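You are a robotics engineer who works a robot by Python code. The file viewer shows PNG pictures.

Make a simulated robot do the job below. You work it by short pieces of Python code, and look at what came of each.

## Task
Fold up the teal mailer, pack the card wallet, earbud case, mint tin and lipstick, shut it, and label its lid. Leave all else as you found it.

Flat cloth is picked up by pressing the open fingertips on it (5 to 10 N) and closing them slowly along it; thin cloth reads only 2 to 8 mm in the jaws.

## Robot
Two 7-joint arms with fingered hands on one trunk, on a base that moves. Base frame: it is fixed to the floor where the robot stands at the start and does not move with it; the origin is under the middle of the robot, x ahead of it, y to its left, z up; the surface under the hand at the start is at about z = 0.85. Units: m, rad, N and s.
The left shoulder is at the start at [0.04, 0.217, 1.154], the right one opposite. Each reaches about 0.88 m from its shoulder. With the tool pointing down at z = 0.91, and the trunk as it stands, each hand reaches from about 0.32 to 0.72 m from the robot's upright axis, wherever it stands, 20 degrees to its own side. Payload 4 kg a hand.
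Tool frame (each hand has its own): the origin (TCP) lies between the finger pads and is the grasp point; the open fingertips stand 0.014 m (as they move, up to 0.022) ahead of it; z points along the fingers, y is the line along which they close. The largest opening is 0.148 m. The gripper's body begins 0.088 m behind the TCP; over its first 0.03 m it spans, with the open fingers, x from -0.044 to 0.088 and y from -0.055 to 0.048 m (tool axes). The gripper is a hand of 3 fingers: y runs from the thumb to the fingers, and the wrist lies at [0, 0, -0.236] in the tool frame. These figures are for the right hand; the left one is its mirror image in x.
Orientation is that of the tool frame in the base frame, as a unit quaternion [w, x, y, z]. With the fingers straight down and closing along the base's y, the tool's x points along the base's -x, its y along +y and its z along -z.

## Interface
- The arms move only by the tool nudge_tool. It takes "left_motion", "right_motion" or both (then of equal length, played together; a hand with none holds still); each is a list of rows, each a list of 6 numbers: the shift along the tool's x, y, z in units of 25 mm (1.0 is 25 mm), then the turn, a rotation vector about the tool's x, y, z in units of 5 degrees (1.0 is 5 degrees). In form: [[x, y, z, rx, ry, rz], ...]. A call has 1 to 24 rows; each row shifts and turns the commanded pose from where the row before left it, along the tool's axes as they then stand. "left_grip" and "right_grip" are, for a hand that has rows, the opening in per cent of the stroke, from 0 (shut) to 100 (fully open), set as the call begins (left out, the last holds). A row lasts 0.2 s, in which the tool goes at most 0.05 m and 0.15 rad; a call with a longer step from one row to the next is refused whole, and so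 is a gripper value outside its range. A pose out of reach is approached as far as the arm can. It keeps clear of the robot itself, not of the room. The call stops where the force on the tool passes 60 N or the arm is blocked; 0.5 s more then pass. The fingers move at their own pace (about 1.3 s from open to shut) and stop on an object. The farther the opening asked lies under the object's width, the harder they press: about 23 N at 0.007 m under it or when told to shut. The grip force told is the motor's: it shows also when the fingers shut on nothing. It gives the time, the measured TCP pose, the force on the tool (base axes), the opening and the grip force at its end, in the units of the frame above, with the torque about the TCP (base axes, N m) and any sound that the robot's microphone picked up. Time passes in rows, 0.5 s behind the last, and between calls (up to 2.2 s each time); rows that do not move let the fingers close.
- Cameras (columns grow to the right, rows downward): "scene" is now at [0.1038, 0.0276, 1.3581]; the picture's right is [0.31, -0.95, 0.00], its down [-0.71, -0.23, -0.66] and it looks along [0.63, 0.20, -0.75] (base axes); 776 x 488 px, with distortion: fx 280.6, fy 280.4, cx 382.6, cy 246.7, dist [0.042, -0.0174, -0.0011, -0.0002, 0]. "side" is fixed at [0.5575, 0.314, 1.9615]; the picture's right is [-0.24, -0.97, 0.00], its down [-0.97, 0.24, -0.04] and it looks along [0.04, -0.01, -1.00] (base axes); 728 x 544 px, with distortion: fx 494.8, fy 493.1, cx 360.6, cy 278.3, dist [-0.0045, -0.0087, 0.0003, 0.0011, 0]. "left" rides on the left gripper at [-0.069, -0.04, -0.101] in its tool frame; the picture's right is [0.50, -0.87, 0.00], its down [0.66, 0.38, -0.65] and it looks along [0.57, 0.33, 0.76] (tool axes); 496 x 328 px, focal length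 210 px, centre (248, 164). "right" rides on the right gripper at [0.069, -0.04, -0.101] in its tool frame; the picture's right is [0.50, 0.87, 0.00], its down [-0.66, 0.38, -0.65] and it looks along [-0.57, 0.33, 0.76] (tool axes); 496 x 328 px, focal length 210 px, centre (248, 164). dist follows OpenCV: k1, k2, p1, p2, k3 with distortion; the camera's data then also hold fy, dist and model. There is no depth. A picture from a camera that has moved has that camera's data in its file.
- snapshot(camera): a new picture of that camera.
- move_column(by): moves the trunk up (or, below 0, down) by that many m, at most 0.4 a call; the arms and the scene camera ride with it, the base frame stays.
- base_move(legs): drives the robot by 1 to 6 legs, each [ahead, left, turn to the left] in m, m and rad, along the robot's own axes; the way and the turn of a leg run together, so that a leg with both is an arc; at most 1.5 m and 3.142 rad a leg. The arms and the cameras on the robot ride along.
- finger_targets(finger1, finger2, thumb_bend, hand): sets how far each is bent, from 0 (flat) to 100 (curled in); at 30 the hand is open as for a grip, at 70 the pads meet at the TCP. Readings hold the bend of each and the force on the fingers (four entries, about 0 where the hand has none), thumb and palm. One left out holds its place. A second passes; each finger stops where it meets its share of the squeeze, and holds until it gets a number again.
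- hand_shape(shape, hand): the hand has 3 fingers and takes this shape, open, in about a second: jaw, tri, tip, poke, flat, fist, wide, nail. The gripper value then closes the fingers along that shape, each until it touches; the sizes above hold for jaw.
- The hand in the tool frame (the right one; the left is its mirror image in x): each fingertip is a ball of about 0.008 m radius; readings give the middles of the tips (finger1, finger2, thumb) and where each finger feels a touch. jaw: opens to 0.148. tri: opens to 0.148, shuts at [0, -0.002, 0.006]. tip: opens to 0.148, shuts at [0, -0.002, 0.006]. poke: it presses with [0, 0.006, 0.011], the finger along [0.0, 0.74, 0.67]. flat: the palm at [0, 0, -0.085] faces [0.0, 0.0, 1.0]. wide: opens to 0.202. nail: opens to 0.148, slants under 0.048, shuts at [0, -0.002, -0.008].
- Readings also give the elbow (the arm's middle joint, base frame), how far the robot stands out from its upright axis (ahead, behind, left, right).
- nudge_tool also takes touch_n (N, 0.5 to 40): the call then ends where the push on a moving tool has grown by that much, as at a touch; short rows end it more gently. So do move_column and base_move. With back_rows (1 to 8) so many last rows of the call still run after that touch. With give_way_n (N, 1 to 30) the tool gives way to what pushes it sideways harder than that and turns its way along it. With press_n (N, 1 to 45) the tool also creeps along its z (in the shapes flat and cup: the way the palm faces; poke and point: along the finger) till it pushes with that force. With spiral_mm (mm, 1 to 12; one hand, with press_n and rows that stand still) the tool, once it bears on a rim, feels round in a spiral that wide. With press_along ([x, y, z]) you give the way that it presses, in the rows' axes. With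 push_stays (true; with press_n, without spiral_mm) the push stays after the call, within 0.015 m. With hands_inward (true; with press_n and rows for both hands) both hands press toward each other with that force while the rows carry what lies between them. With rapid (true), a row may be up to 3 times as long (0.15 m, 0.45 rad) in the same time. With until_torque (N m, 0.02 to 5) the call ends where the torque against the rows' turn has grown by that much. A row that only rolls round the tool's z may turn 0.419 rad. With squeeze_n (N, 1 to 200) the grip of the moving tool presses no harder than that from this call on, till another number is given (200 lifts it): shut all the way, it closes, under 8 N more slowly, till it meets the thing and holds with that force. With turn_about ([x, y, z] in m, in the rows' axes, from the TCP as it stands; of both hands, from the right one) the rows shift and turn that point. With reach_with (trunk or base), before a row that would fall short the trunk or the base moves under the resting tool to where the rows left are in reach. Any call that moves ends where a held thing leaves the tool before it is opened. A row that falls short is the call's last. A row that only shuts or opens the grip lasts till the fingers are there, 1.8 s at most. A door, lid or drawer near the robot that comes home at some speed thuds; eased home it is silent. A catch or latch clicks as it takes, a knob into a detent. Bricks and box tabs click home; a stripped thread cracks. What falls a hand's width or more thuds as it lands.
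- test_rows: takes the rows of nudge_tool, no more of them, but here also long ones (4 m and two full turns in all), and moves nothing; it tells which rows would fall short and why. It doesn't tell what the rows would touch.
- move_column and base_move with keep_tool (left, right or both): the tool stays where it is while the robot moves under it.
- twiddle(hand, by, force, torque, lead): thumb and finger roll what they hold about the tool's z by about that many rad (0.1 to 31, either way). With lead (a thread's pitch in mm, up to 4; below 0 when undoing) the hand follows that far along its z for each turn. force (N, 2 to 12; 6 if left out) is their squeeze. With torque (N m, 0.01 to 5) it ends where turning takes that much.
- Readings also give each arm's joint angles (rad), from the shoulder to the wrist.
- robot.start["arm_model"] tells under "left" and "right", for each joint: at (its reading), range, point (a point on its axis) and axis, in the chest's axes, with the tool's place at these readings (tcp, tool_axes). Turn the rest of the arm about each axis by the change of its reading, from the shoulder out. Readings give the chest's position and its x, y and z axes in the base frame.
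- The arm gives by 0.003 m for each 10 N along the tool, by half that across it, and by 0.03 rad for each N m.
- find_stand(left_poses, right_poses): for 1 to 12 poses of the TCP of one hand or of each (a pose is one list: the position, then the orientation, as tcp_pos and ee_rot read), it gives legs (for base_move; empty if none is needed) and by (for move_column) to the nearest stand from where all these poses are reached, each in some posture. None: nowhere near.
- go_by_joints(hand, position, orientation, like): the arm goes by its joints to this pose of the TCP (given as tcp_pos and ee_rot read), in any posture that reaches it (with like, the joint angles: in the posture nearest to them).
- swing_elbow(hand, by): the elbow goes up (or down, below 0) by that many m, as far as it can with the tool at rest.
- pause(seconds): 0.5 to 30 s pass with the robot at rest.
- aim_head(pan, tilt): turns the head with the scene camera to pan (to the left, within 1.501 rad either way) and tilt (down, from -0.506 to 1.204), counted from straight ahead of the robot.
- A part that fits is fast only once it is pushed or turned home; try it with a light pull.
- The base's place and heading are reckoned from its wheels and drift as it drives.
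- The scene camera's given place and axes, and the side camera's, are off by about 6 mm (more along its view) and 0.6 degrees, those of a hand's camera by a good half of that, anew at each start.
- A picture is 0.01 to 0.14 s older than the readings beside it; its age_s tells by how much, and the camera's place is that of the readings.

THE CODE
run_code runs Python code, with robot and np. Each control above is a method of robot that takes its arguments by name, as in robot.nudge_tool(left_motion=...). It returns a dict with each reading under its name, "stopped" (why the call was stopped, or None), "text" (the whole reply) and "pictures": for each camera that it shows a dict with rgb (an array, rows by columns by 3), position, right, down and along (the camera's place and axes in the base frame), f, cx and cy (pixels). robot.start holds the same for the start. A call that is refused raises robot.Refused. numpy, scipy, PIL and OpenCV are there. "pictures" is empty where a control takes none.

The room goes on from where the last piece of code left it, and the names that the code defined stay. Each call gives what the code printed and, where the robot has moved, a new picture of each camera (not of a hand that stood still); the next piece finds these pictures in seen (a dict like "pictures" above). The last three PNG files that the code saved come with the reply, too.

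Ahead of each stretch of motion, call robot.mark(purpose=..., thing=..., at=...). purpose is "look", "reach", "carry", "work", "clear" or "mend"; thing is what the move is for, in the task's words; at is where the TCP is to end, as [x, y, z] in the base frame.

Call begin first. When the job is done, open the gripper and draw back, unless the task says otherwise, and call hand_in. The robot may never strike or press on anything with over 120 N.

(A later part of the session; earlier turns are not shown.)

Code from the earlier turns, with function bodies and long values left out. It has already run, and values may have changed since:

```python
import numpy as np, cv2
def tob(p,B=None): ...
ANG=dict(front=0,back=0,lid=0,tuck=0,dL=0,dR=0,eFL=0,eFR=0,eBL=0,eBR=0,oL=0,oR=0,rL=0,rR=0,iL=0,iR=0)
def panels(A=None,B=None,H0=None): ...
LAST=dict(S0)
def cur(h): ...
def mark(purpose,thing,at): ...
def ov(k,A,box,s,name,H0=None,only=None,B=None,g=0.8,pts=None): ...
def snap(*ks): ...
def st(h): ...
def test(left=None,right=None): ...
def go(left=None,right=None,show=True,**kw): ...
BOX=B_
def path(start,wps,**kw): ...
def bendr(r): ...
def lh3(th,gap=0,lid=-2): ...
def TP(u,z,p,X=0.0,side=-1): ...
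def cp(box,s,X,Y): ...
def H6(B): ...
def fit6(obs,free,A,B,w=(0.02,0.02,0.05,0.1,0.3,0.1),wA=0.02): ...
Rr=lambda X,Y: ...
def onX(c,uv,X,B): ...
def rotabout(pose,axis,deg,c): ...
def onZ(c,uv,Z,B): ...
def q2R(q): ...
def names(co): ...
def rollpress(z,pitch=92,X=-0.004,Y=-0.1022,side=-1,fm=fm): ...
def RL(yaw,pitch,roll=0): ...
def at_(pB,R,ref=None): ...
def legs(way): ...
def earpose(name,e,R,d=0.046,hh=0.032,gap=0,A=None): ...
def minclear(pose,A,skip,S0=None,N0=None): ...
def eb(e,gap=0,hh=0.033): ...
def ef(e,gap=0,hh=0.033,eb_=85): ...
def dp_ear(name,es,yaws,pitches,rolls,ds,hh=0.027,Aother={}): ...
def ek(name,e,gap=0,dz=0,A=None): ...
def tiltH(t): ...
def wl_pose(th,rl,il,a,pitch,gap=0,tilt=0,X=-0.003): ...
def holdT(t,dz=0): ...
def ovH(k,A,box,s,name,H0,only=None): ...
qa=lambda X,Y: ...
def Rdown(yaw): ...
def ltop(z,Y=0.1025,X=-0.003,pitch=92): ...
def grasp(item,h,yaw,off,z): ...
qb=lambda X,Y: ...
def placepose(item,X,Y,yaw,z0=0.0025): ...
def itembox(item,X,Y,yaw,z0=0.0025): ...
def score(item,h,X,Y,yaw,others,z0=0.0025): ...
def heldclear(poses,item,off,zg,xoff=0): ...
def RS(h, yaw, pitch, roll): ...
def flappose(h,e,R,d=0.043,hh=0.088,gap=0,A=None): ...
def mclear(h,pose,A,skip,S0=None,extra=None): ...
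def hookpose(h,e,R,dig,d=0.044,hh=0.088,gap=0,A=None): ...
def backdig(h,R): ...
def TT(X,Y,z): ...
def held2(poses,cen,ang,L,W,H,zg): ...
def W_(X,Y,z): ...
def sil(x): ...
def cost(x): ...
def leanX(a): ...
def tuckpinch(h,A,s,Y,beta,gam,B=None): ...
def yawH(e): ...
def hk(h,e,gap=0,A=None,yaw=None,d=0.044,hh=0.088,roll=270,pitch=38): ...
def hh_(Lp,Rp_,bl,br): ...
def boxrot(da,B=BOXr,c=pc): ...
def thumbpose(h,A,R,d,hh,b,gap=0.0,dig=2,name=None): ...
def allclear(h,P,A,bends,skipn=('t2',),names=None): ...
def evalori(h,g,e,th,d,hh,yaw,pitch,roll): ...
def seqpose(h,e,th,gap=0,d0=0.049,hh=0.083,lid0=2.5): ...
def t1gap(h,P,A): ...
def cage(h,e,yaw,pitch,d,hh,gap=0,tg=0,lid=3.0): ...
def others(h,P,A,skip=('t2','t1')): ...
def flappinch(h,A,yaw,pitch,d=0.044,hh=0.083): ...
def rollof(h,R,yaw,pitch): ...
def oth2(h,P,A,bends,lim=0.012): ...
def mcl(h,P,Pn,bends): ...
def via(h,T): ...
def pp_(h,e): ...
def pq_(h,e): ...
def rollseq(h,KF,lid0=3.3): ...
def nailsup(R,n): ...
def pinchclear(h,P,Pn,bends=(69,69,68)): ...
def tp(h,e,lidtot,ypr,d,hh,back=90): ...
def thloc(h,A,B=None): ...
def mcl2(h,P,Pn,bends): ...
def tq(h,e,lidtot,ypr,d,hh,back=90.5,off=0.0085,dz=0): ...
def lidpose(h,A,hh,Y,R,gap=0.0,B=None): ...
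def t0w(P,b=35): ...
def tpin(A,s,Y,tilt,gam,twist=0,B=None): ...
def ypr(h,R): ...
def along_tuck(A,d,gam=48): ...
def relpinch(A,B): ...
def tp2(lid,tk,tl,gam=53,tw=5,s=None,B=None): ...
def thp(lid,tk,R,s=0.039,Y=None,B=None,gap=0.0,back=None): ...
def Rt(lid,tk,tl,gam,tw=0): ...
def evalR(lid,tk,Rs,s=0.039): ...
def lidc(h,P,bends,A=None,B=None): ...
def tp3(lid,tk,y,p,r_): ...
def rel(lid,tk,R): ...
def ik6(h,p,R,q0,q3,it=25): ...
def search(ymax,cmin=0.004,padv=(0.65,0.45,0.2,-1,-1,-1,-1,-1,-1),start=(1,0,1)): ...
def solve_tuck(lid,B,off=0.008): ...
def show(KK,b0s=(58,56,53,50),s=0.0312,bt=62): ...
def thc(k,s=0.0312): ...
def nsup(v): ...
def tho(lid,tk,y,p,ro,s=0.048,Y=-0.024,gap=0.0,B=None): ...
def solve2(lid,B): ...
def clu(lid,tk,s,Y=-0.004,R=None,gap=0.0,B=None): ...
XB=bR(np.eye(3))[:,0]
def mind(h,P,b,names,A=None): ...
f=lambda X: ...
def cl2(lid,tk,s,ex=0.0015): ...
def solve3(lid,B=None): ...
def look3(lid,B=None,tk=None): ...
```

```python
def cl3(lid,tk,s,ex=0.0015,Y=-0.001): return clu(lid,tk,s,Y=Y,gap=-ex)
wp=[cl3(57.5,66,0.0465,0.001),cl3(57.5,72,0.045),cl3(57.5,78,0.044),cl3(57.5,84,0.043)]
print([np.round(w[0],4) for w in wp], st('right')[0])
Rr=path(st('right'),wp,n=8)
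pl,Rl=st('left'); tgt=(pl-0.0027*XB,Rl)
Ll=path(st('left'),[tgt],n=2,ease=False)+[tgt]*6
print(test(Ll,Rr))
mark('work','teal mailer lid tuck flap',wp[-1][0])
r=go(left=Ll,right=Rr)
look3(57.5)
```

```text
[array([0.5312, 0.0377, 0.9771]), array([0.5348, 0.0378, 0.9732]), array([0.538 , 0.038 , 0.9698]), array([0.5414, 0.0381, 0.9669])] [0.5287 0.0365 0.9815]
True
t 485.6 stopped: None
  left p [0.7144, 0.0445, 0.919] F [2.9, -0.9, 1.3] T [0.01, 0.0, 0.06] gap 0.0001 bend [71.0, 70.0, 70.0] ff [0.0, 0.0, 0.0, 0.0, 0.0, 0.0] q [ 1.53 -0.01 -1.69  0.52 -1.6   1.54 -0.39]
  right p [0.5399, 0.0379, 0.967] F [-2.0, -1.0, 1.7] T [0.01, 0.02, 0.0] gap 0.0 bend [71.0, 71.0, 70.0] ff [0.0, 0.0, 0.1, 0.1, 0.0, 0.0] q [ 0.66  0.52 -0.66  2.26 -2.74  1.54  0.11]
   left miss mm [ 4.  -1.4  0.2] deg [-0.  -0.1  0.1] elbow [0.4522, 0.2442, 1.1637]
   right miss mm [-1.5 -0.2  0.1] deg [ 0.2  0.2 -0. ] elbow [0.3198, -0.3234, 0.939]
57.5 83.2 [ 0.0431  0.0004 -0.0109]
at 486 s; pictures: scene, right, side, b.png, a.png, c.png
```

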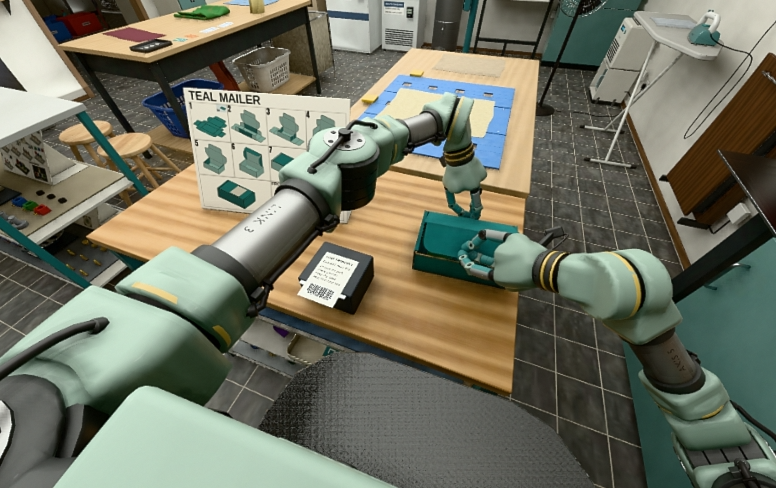

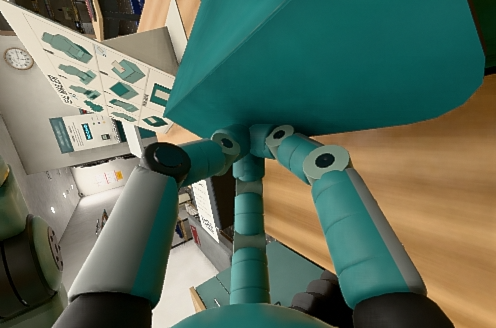

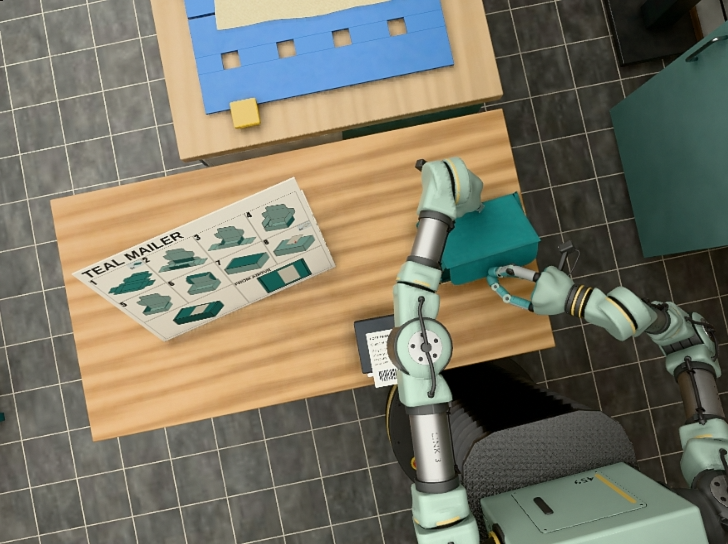

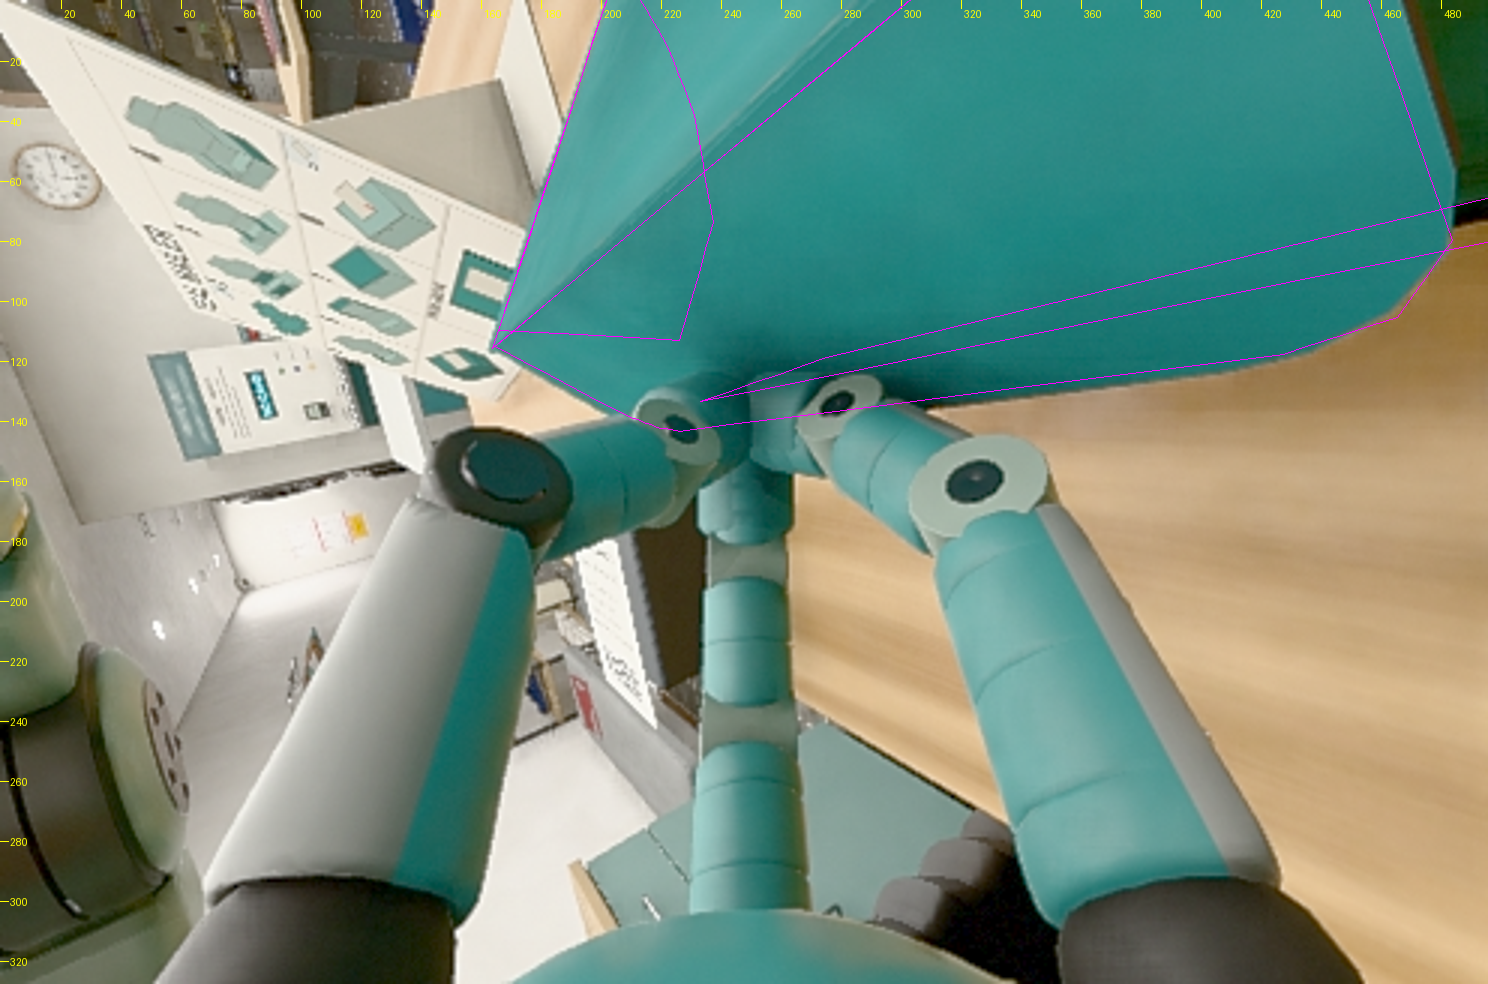

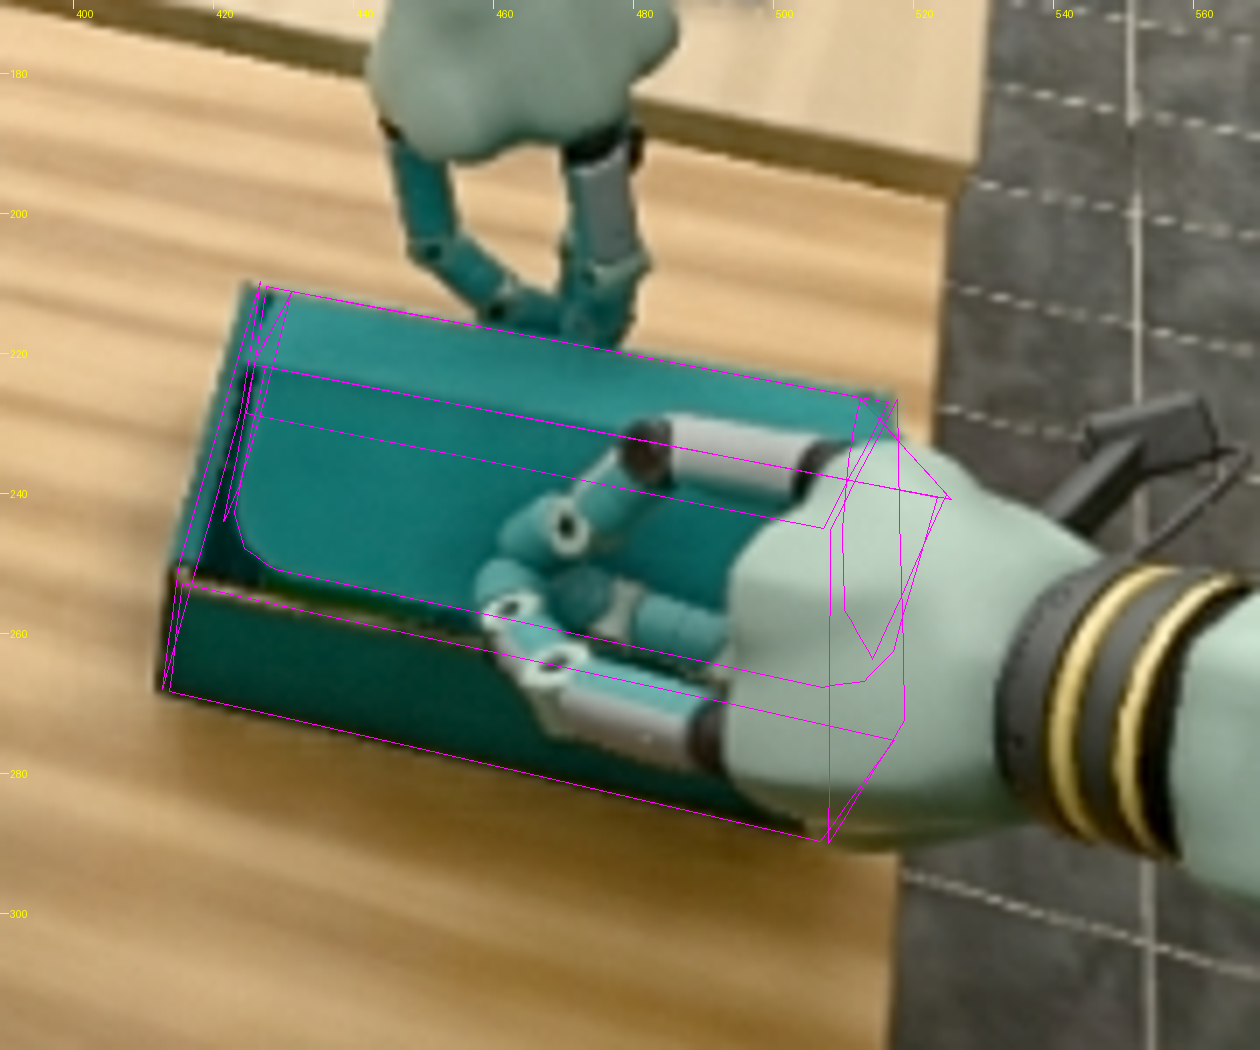

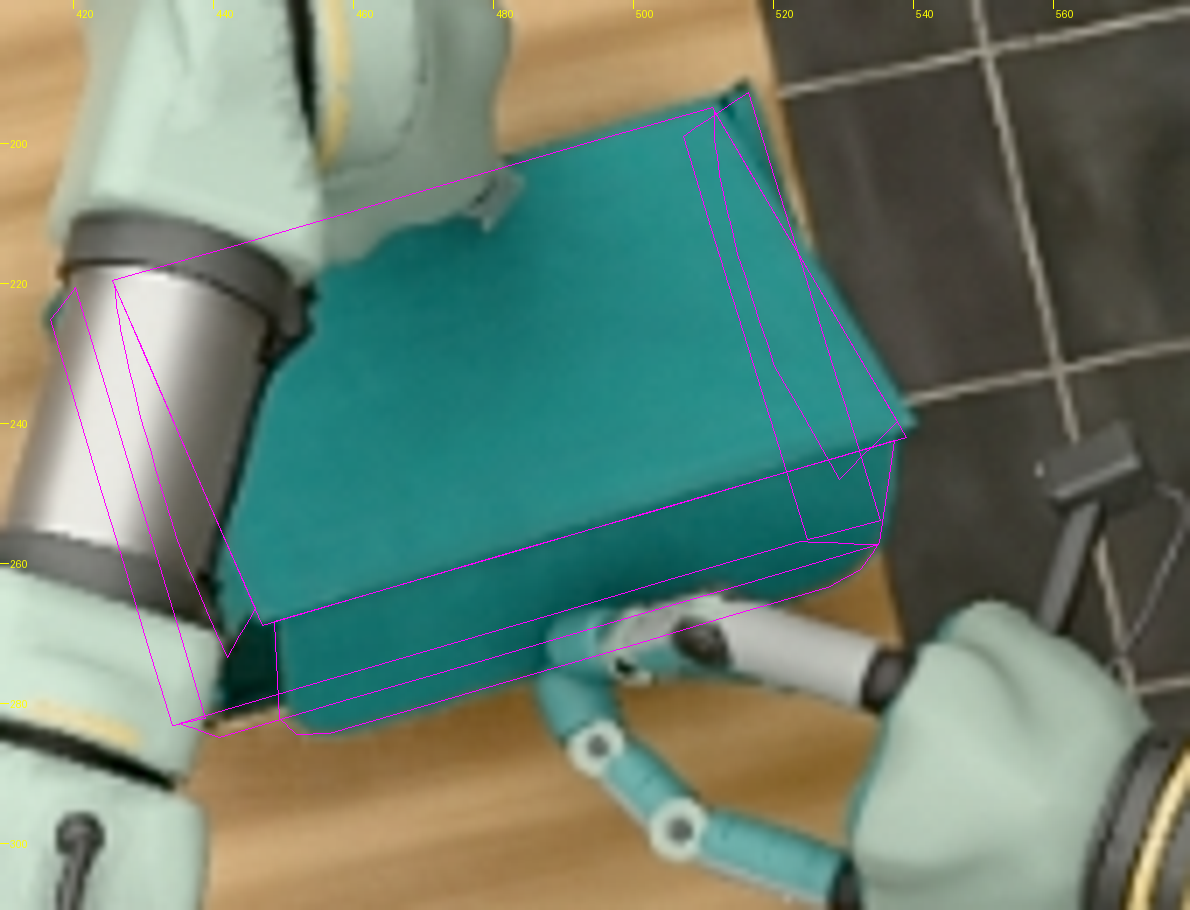

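```python
wp=[cl3(57.7,90,0.042),cl3(58,97,0.0408),cl3(58.5,104,0.0395)]
Rr=path(st('right'),wp,n=8)
print(test(None,Rr))
mark('work','teal mailer lid tuck flap',wp[-1][0])
r=go(right=Rr)
look3(58.5)
```

```text
True
t 487.7 stopped: None
  ( left [0.7141, 0.0447, 0.9191] F [3.8, -0.2, 1.3] )
  right p [0.5532, 0.0387, 0.9584] F [-3.7, 1.2, 3.0] T [-0.01, -0.02, 0.01] gap 0.0 bend [71.0, 71.0, 70.0] ff [0.1, 0.1, 0.1, 0.0, 0.0, 0.1] q [ 0.65  0.51 -0.66  2.21 -2.73  1.49  0.08]
   right miss mm [-0.4  0.   0.3] deg [0.2 0.1 0.1] elbow [0.3163, -0.3201, 0.9355]
58.5 104.9 [ 0.038   0.0006 -0.0109]
at 488 s; pictures: scene, right, side, b.png, a.png, c.png
```

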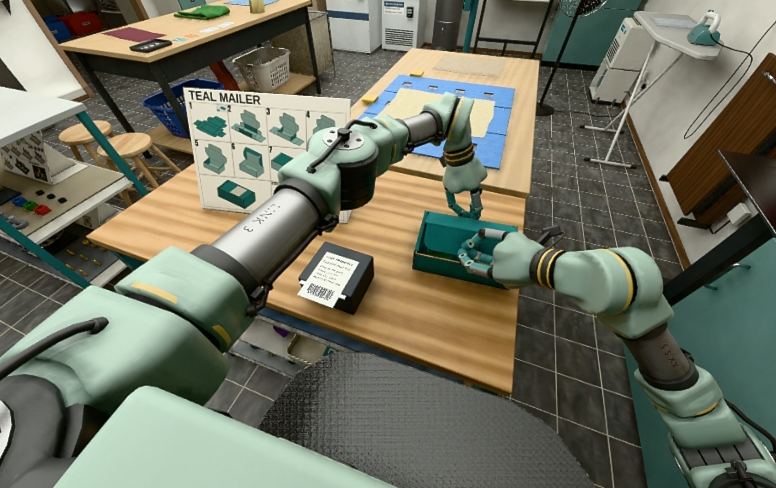

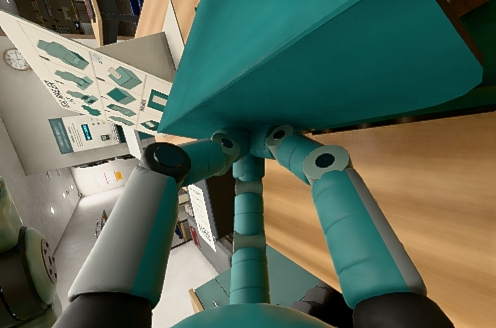

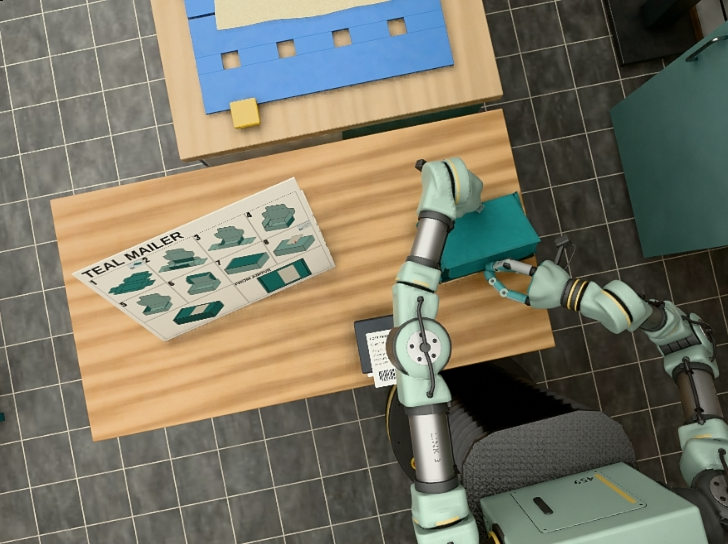

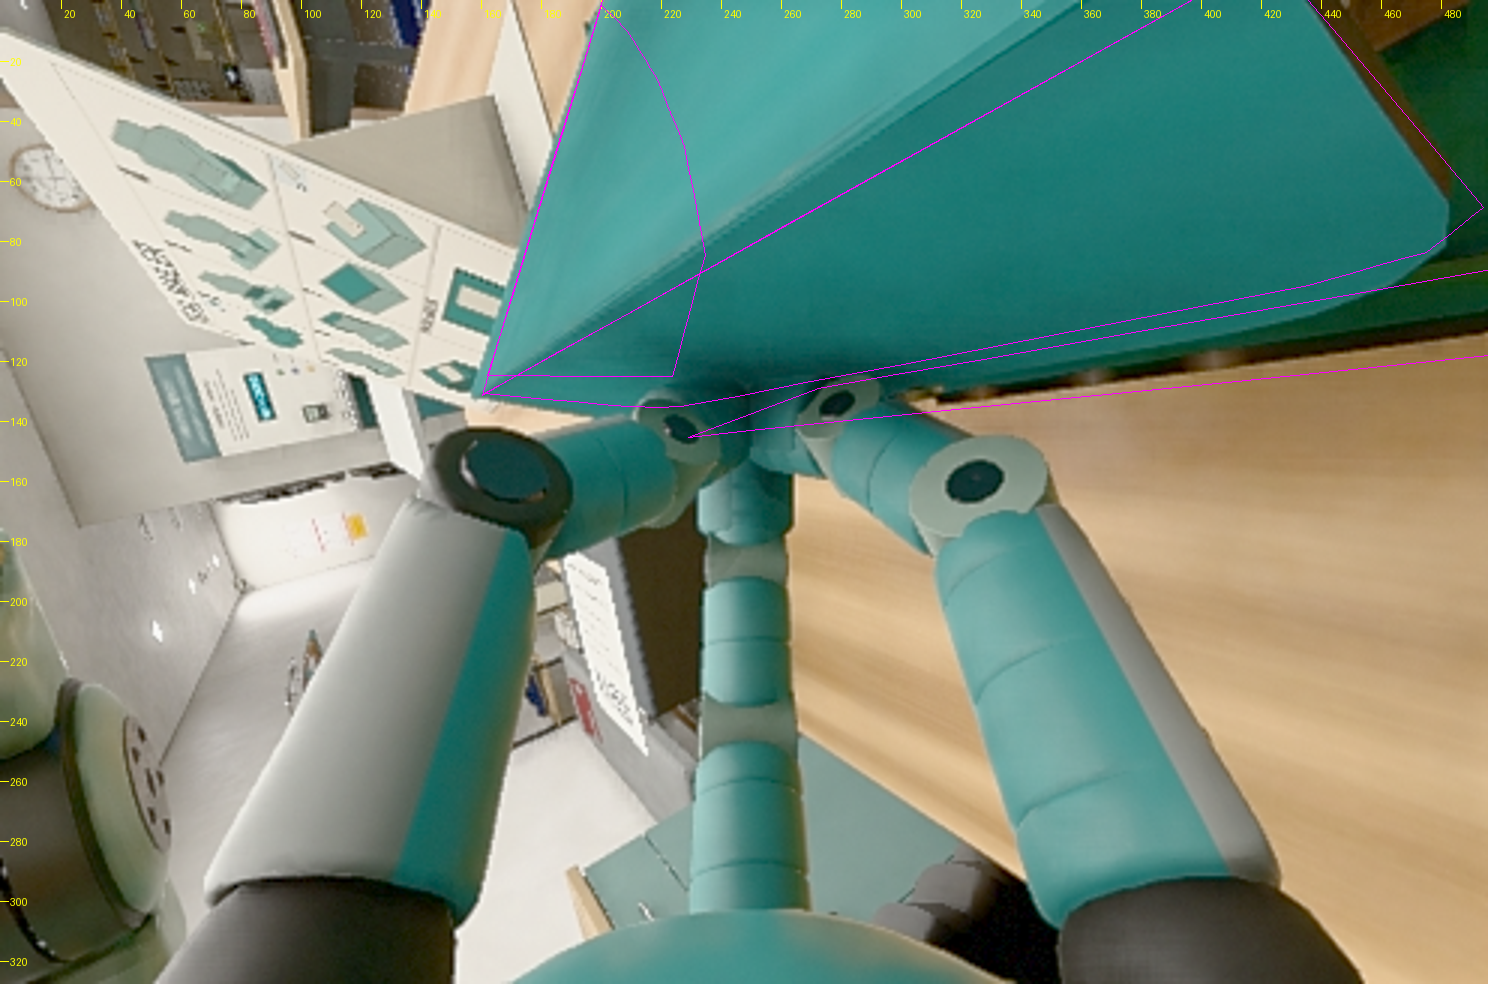

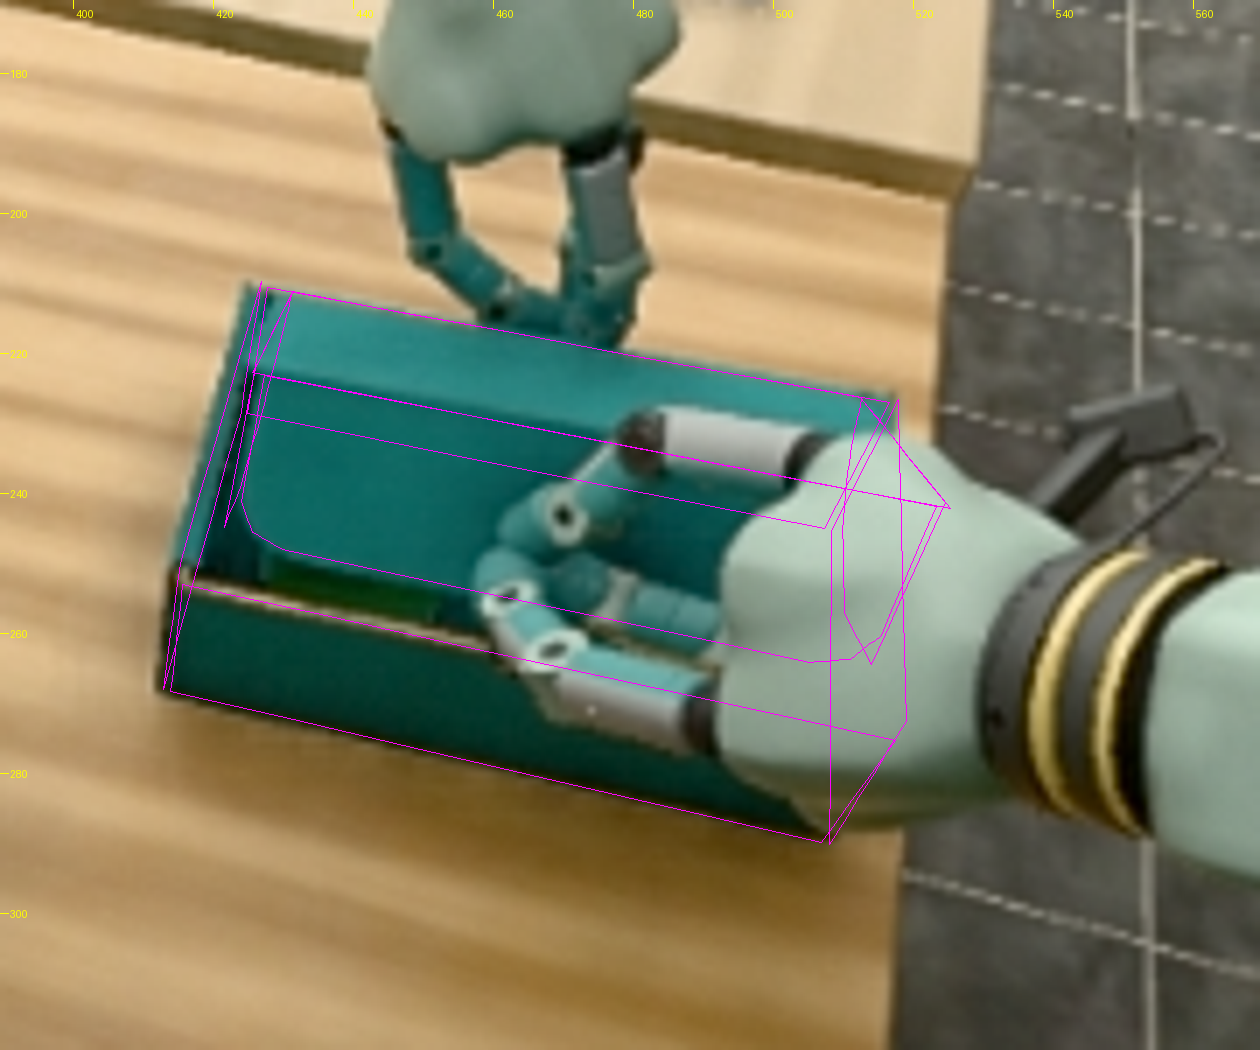

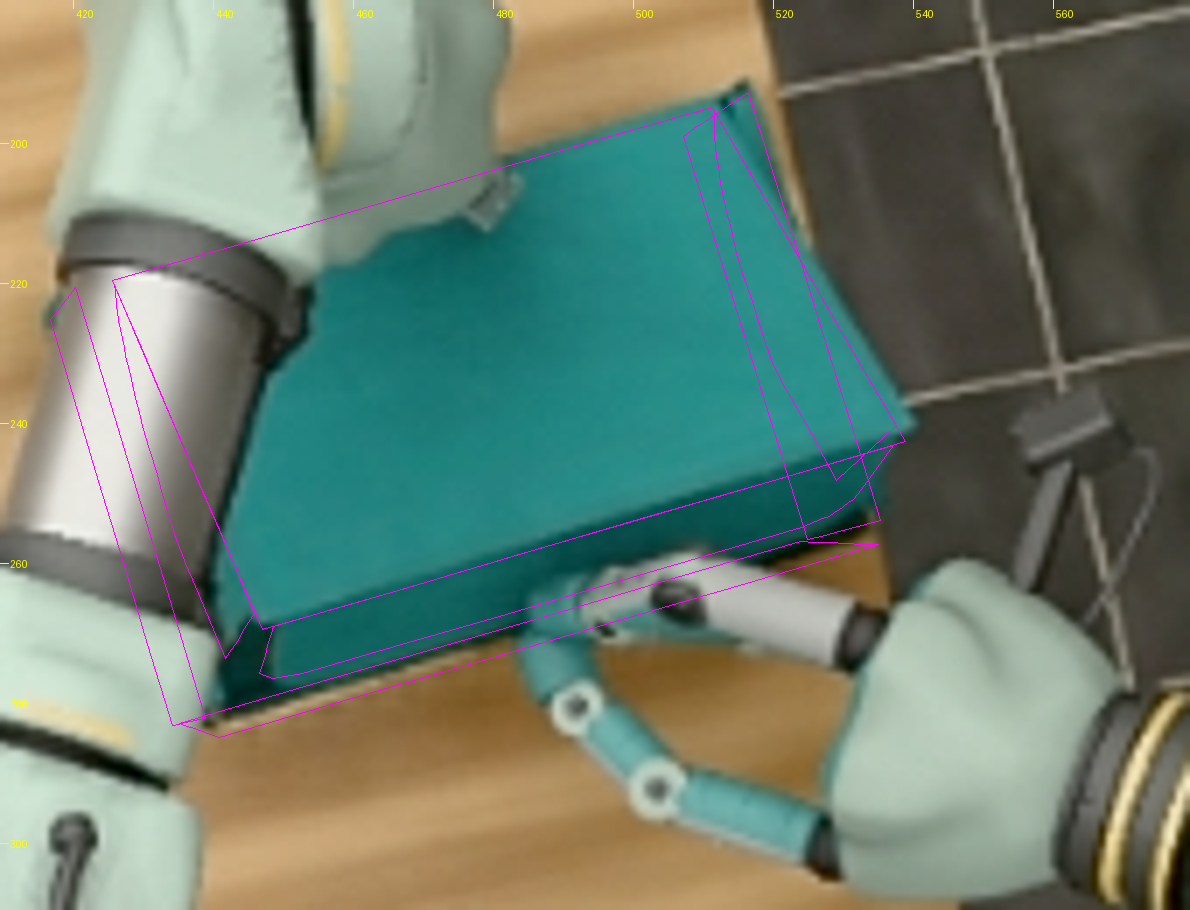

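```python
def tipB(lid,tk):
    M=panels({'lid':lid,'tuck':tk})['tuck'][0]; return np.round(tob((M@np.array([0.058,0,0,1]))[:3])[0],4), np.round(tob(M[:3,3])[0],4)
for l,t in [(57.3,102),(57.5,103),(58.5,105),(62,105),(64,105),(66,104),(68,103),(70,102),(72,100),(75,96),(80,92),(85,90),(90,90)]:
    print(l,t,tipB(l,t))
b=LAST['right_bend']
for l,t,s in [(62,105,0.038),(66,104.5,0.0375),(68,103.5,0.037),(69,103,0.037)]:
    P=cl3(l,t,s,ex=0.0); print(l,t,np.round(P[0],4),mind('right',P,(70,70,70),['front','dR','oR','lid'],{'lid':l,'tuck':t}))
look3(57.3)
```

```text
57.3 102 (array([-0.0662,  0.    ,  0.0816]), array([-0.0466,  0.    ,  0.1362]))
57.5 103 (array([-0.0653,  0.    ,  0.0808]), array([-0.0469,  0.    ,  0.1358]))
58.5 105 (array([-0.0636,  0.    ,  0.0779]), array([-0.0481,  0.    ,  0.1338]))
62 105 (array([-0.0641, -0.    ,  0.0699]), array([-0.052 , -0.    ,  0.1266]))
64 105 (array([-0.0642, -0.    ,  0.0653]), array([-0.0541, -0.    ,  0.1224]))
66 104 (array([-0.0651,  0.    ,  0.0609]), array([-0.056 ,  0.    ,  0.1181]))
68 103 (array([-0.0658, -0.    ,  0.0564]), array([-0.0577, -0.    ,  0.1138]))
70 102 (array([-0.0664, -0.    ,  0.0518]), array([-0.0593,  0.    ,  0.1094]))
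72 100 (array([-0.0678,  0.    ,  0.0474]), array([-0.0608,  0.    ,  0.105 ]))
75 96 (array([-0.0707,  0.    ,  0.0408]), array([-0.0627,  0.    ,  0.0982]))
80 92 (array([-0.0721, -0.    ,  0.0292]), array([-0.065 ,  0.    ,  0.0868]))
85 90 (array([-0.0704, -0.    ,  0.0173]), array([-0.0663, -0.    ,  0.0751]))
90 90 (array([-0.0656,  0.    ,  0.0055]), array([-0.0666,  0.    ,  0.0635]))
62 105 [0.551  0.0386 0.9513] [(np.float64(16.5), 'f0-front', array([-0.0775, -0.03  ,  0.0914])), (np.float64(30.8), 'cam-dR', array([-0.0603, -0.113 ,  0.1716])), (np.float64(50.5), 'f0-oR', array([-0.092 , -0.0621,  0.1022])), (np.float64(12.7), 'f2-lid', array([-0.0742, -0.0099,  0.1325]))]
66 104.5 [0.5486 0.0385 0.9423] [(np.float64(8.0), 'f0-front', array([-0.08  , -0.03  ,  0.0825])), (np.float64(29.6), 'cam-dR', array([-0.0627, -0.113 ,  0.1626])), (np.float64(46.9), 'f0-oR', array([-0.0945, -0.0621,  0.0933])), (np.float64(11.1), 'f2-lid', array([-0.0767, -0.0099,  0.1236]))]
68 103.5 [0.5473 0.0384 0.9382] [(np.float64(4.3), 'f0-front', array([-0.0792, -0.0202,  0.0788])), (np.float64(29.6), 'cam-dR', array([-0.064 , -0.113 ,  0.1585])), (np.float64(45.8), 'f0-oR', array([-0.0957, -0.0621,  0.0892])), (np.float64(10.7), 'f2-lid', array([-0.0779, -0.0099,  0.1194]))]
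69 103 [0.5467 0.0384 0.9359] [(np.float64(2.1), 'f0-front', array([-0.0779, -0.0103,  0.0769])), (np.float64(29.3), 'cam-dR', array([-0.0646, -0.113 ,  0.1562])), (np.float64(45.2), 'f0-oR', array([-0.0963, -0.0621,  0.0868])), (np.float64(10.4), 'f2-lid', array([-0.0785, -0.0099,  0.1171]))]
57.3 105.0 [ 0.0409  0.0006 -0.0109]
at 488 s; pictures: b.png, a.png, c.png
```

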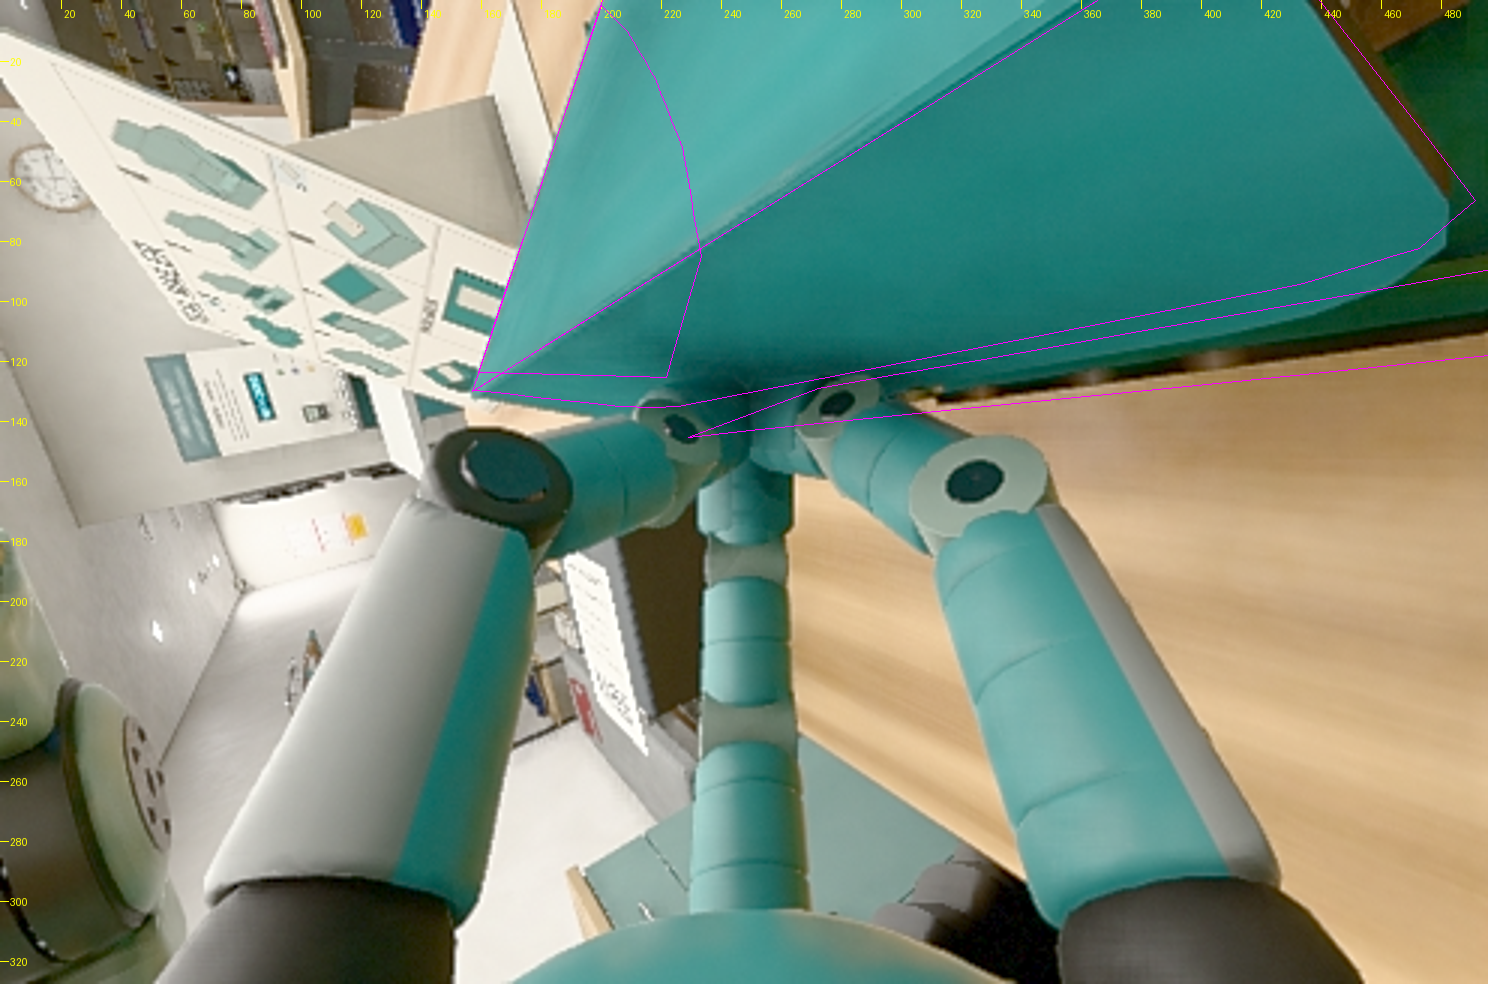

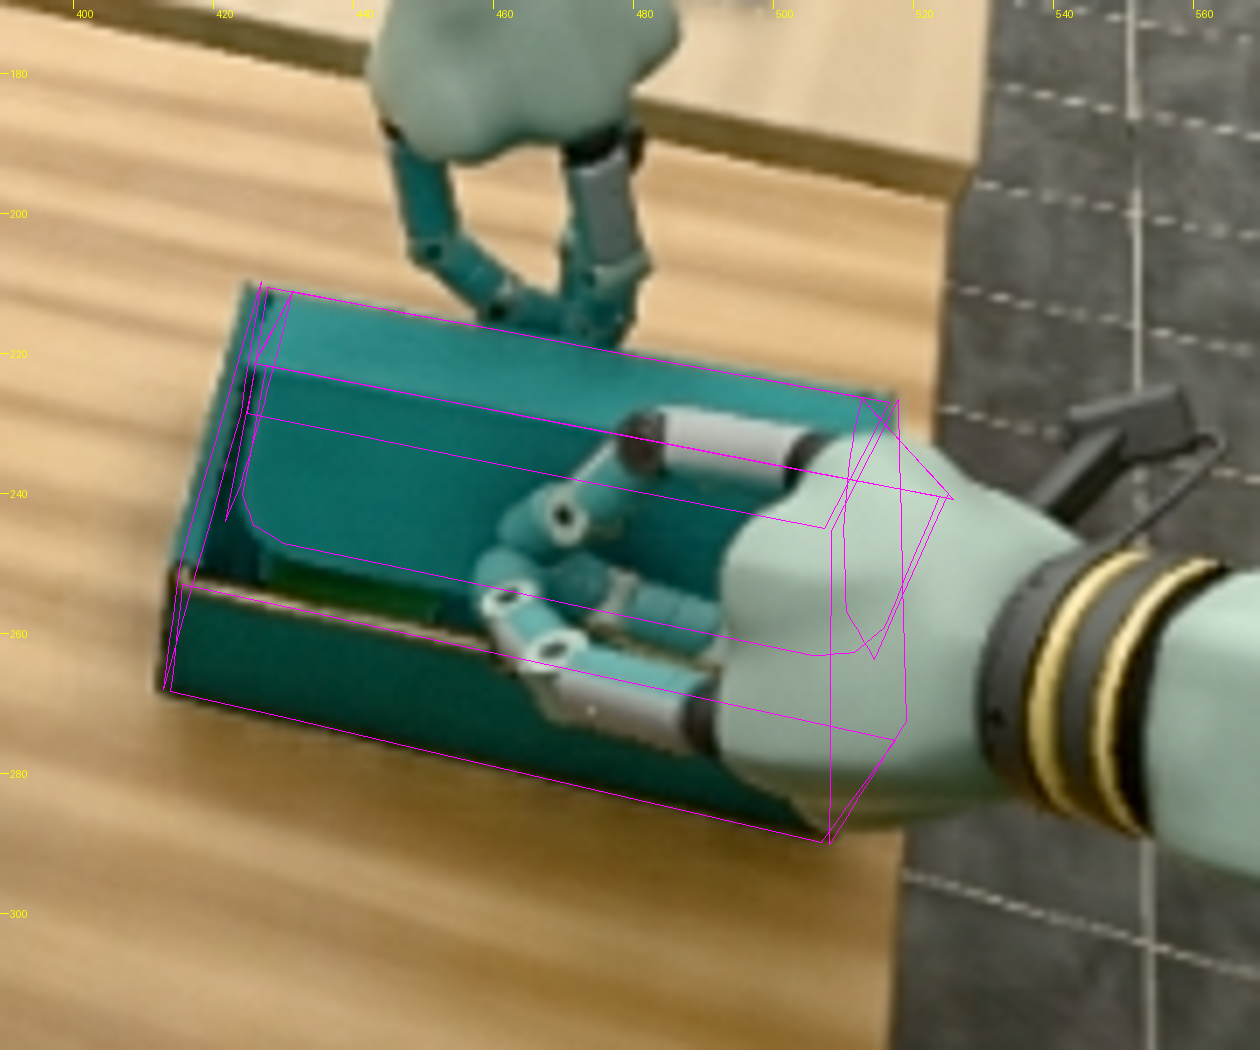

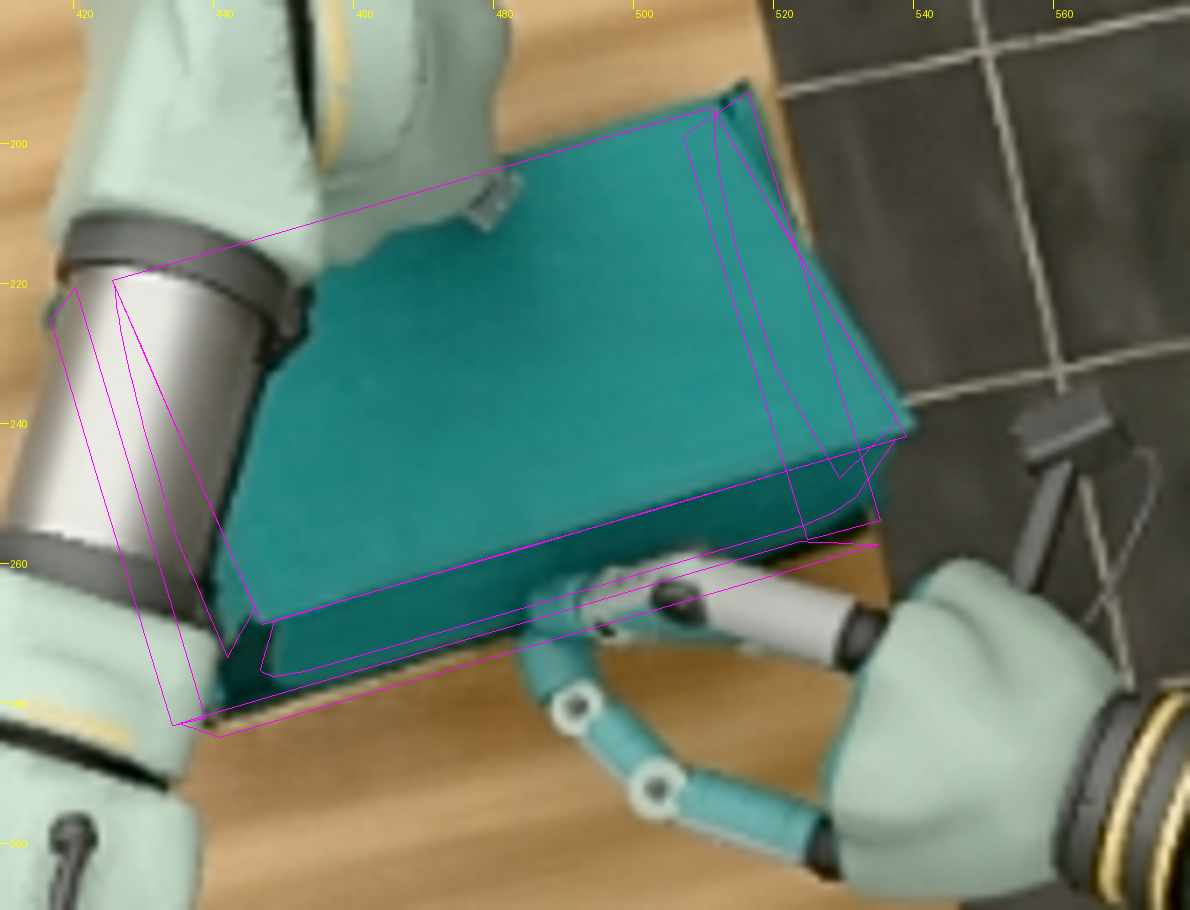

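```python
wp=[cl3(60,105,0.0405),cl3(63,105,0.0402),cl3(65.5,104.3,0.040),cl3(67.5,103.3,0.0398)]
for w,(l,t) in zip(wp,[(59.5,105),(62.5,105),(65,104),(67,103)]): print(np.round(w[0],4),mind('right',(w[0]-np.array([0.0005,0,0]),w[1]),(70,70,70),['front'],{'lid':l,'tuck':t}))
Rr=path(st('right'),wp,n=8)
print(test(None,Rr))
mark('work','teal mailer lid tuck flap',wp[-1][0])
r=go(right=Rr)
look3(67)
```

```text
[0.5532 0.0387 0.9532] [(np.float64(18.3), 'f0-front', array([-0.0758, -0.0299,  0.0934]))]
[0.5514 0.0386 0.9464] [(np.float64(11.7), 'f0-front', array([-0.0776, -0.0299,  0.0866]))]
[0.5498 0.0385 0.9409] [(np.float64(6.5), 'f0-front', array([-0.0792, -0.0299,  0.081 ]))]
[0.5485 0.0385 0.9365] [(np.float64(2.5), 'f0-front', array([-0.0785, -0.0201,  0.0771]))]
True
t 489.6 stopped: None
  ( left [0.7141, 0.0447, 0.9192] F [3.0, -0.6, 1.8] )
  right p [0.5496, 0.0371, 0.9374] F [-3.4, 0.6, 1.6] T [0.01, -0.01, 0.03] gap 0.0 bend [71.0, 71.0, 70.0] ff [0.1, 0.0, 0.1, 0.0, 0.0, 0.0] q [ 0.6   0.51 -0.66  2.2  -2.74  1.44  0.07]
   right miss mm [ 1.1 -1.4  0.9] deg [ 0.3 -0.   0. ] elbow [0.3011, -0.3179, 0.9242]
67 106.4 [ 0.0382 -0.0008 -0.012 ]
at 490 s; pictures: scene, right, side, b.png, a.png, c.png
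```

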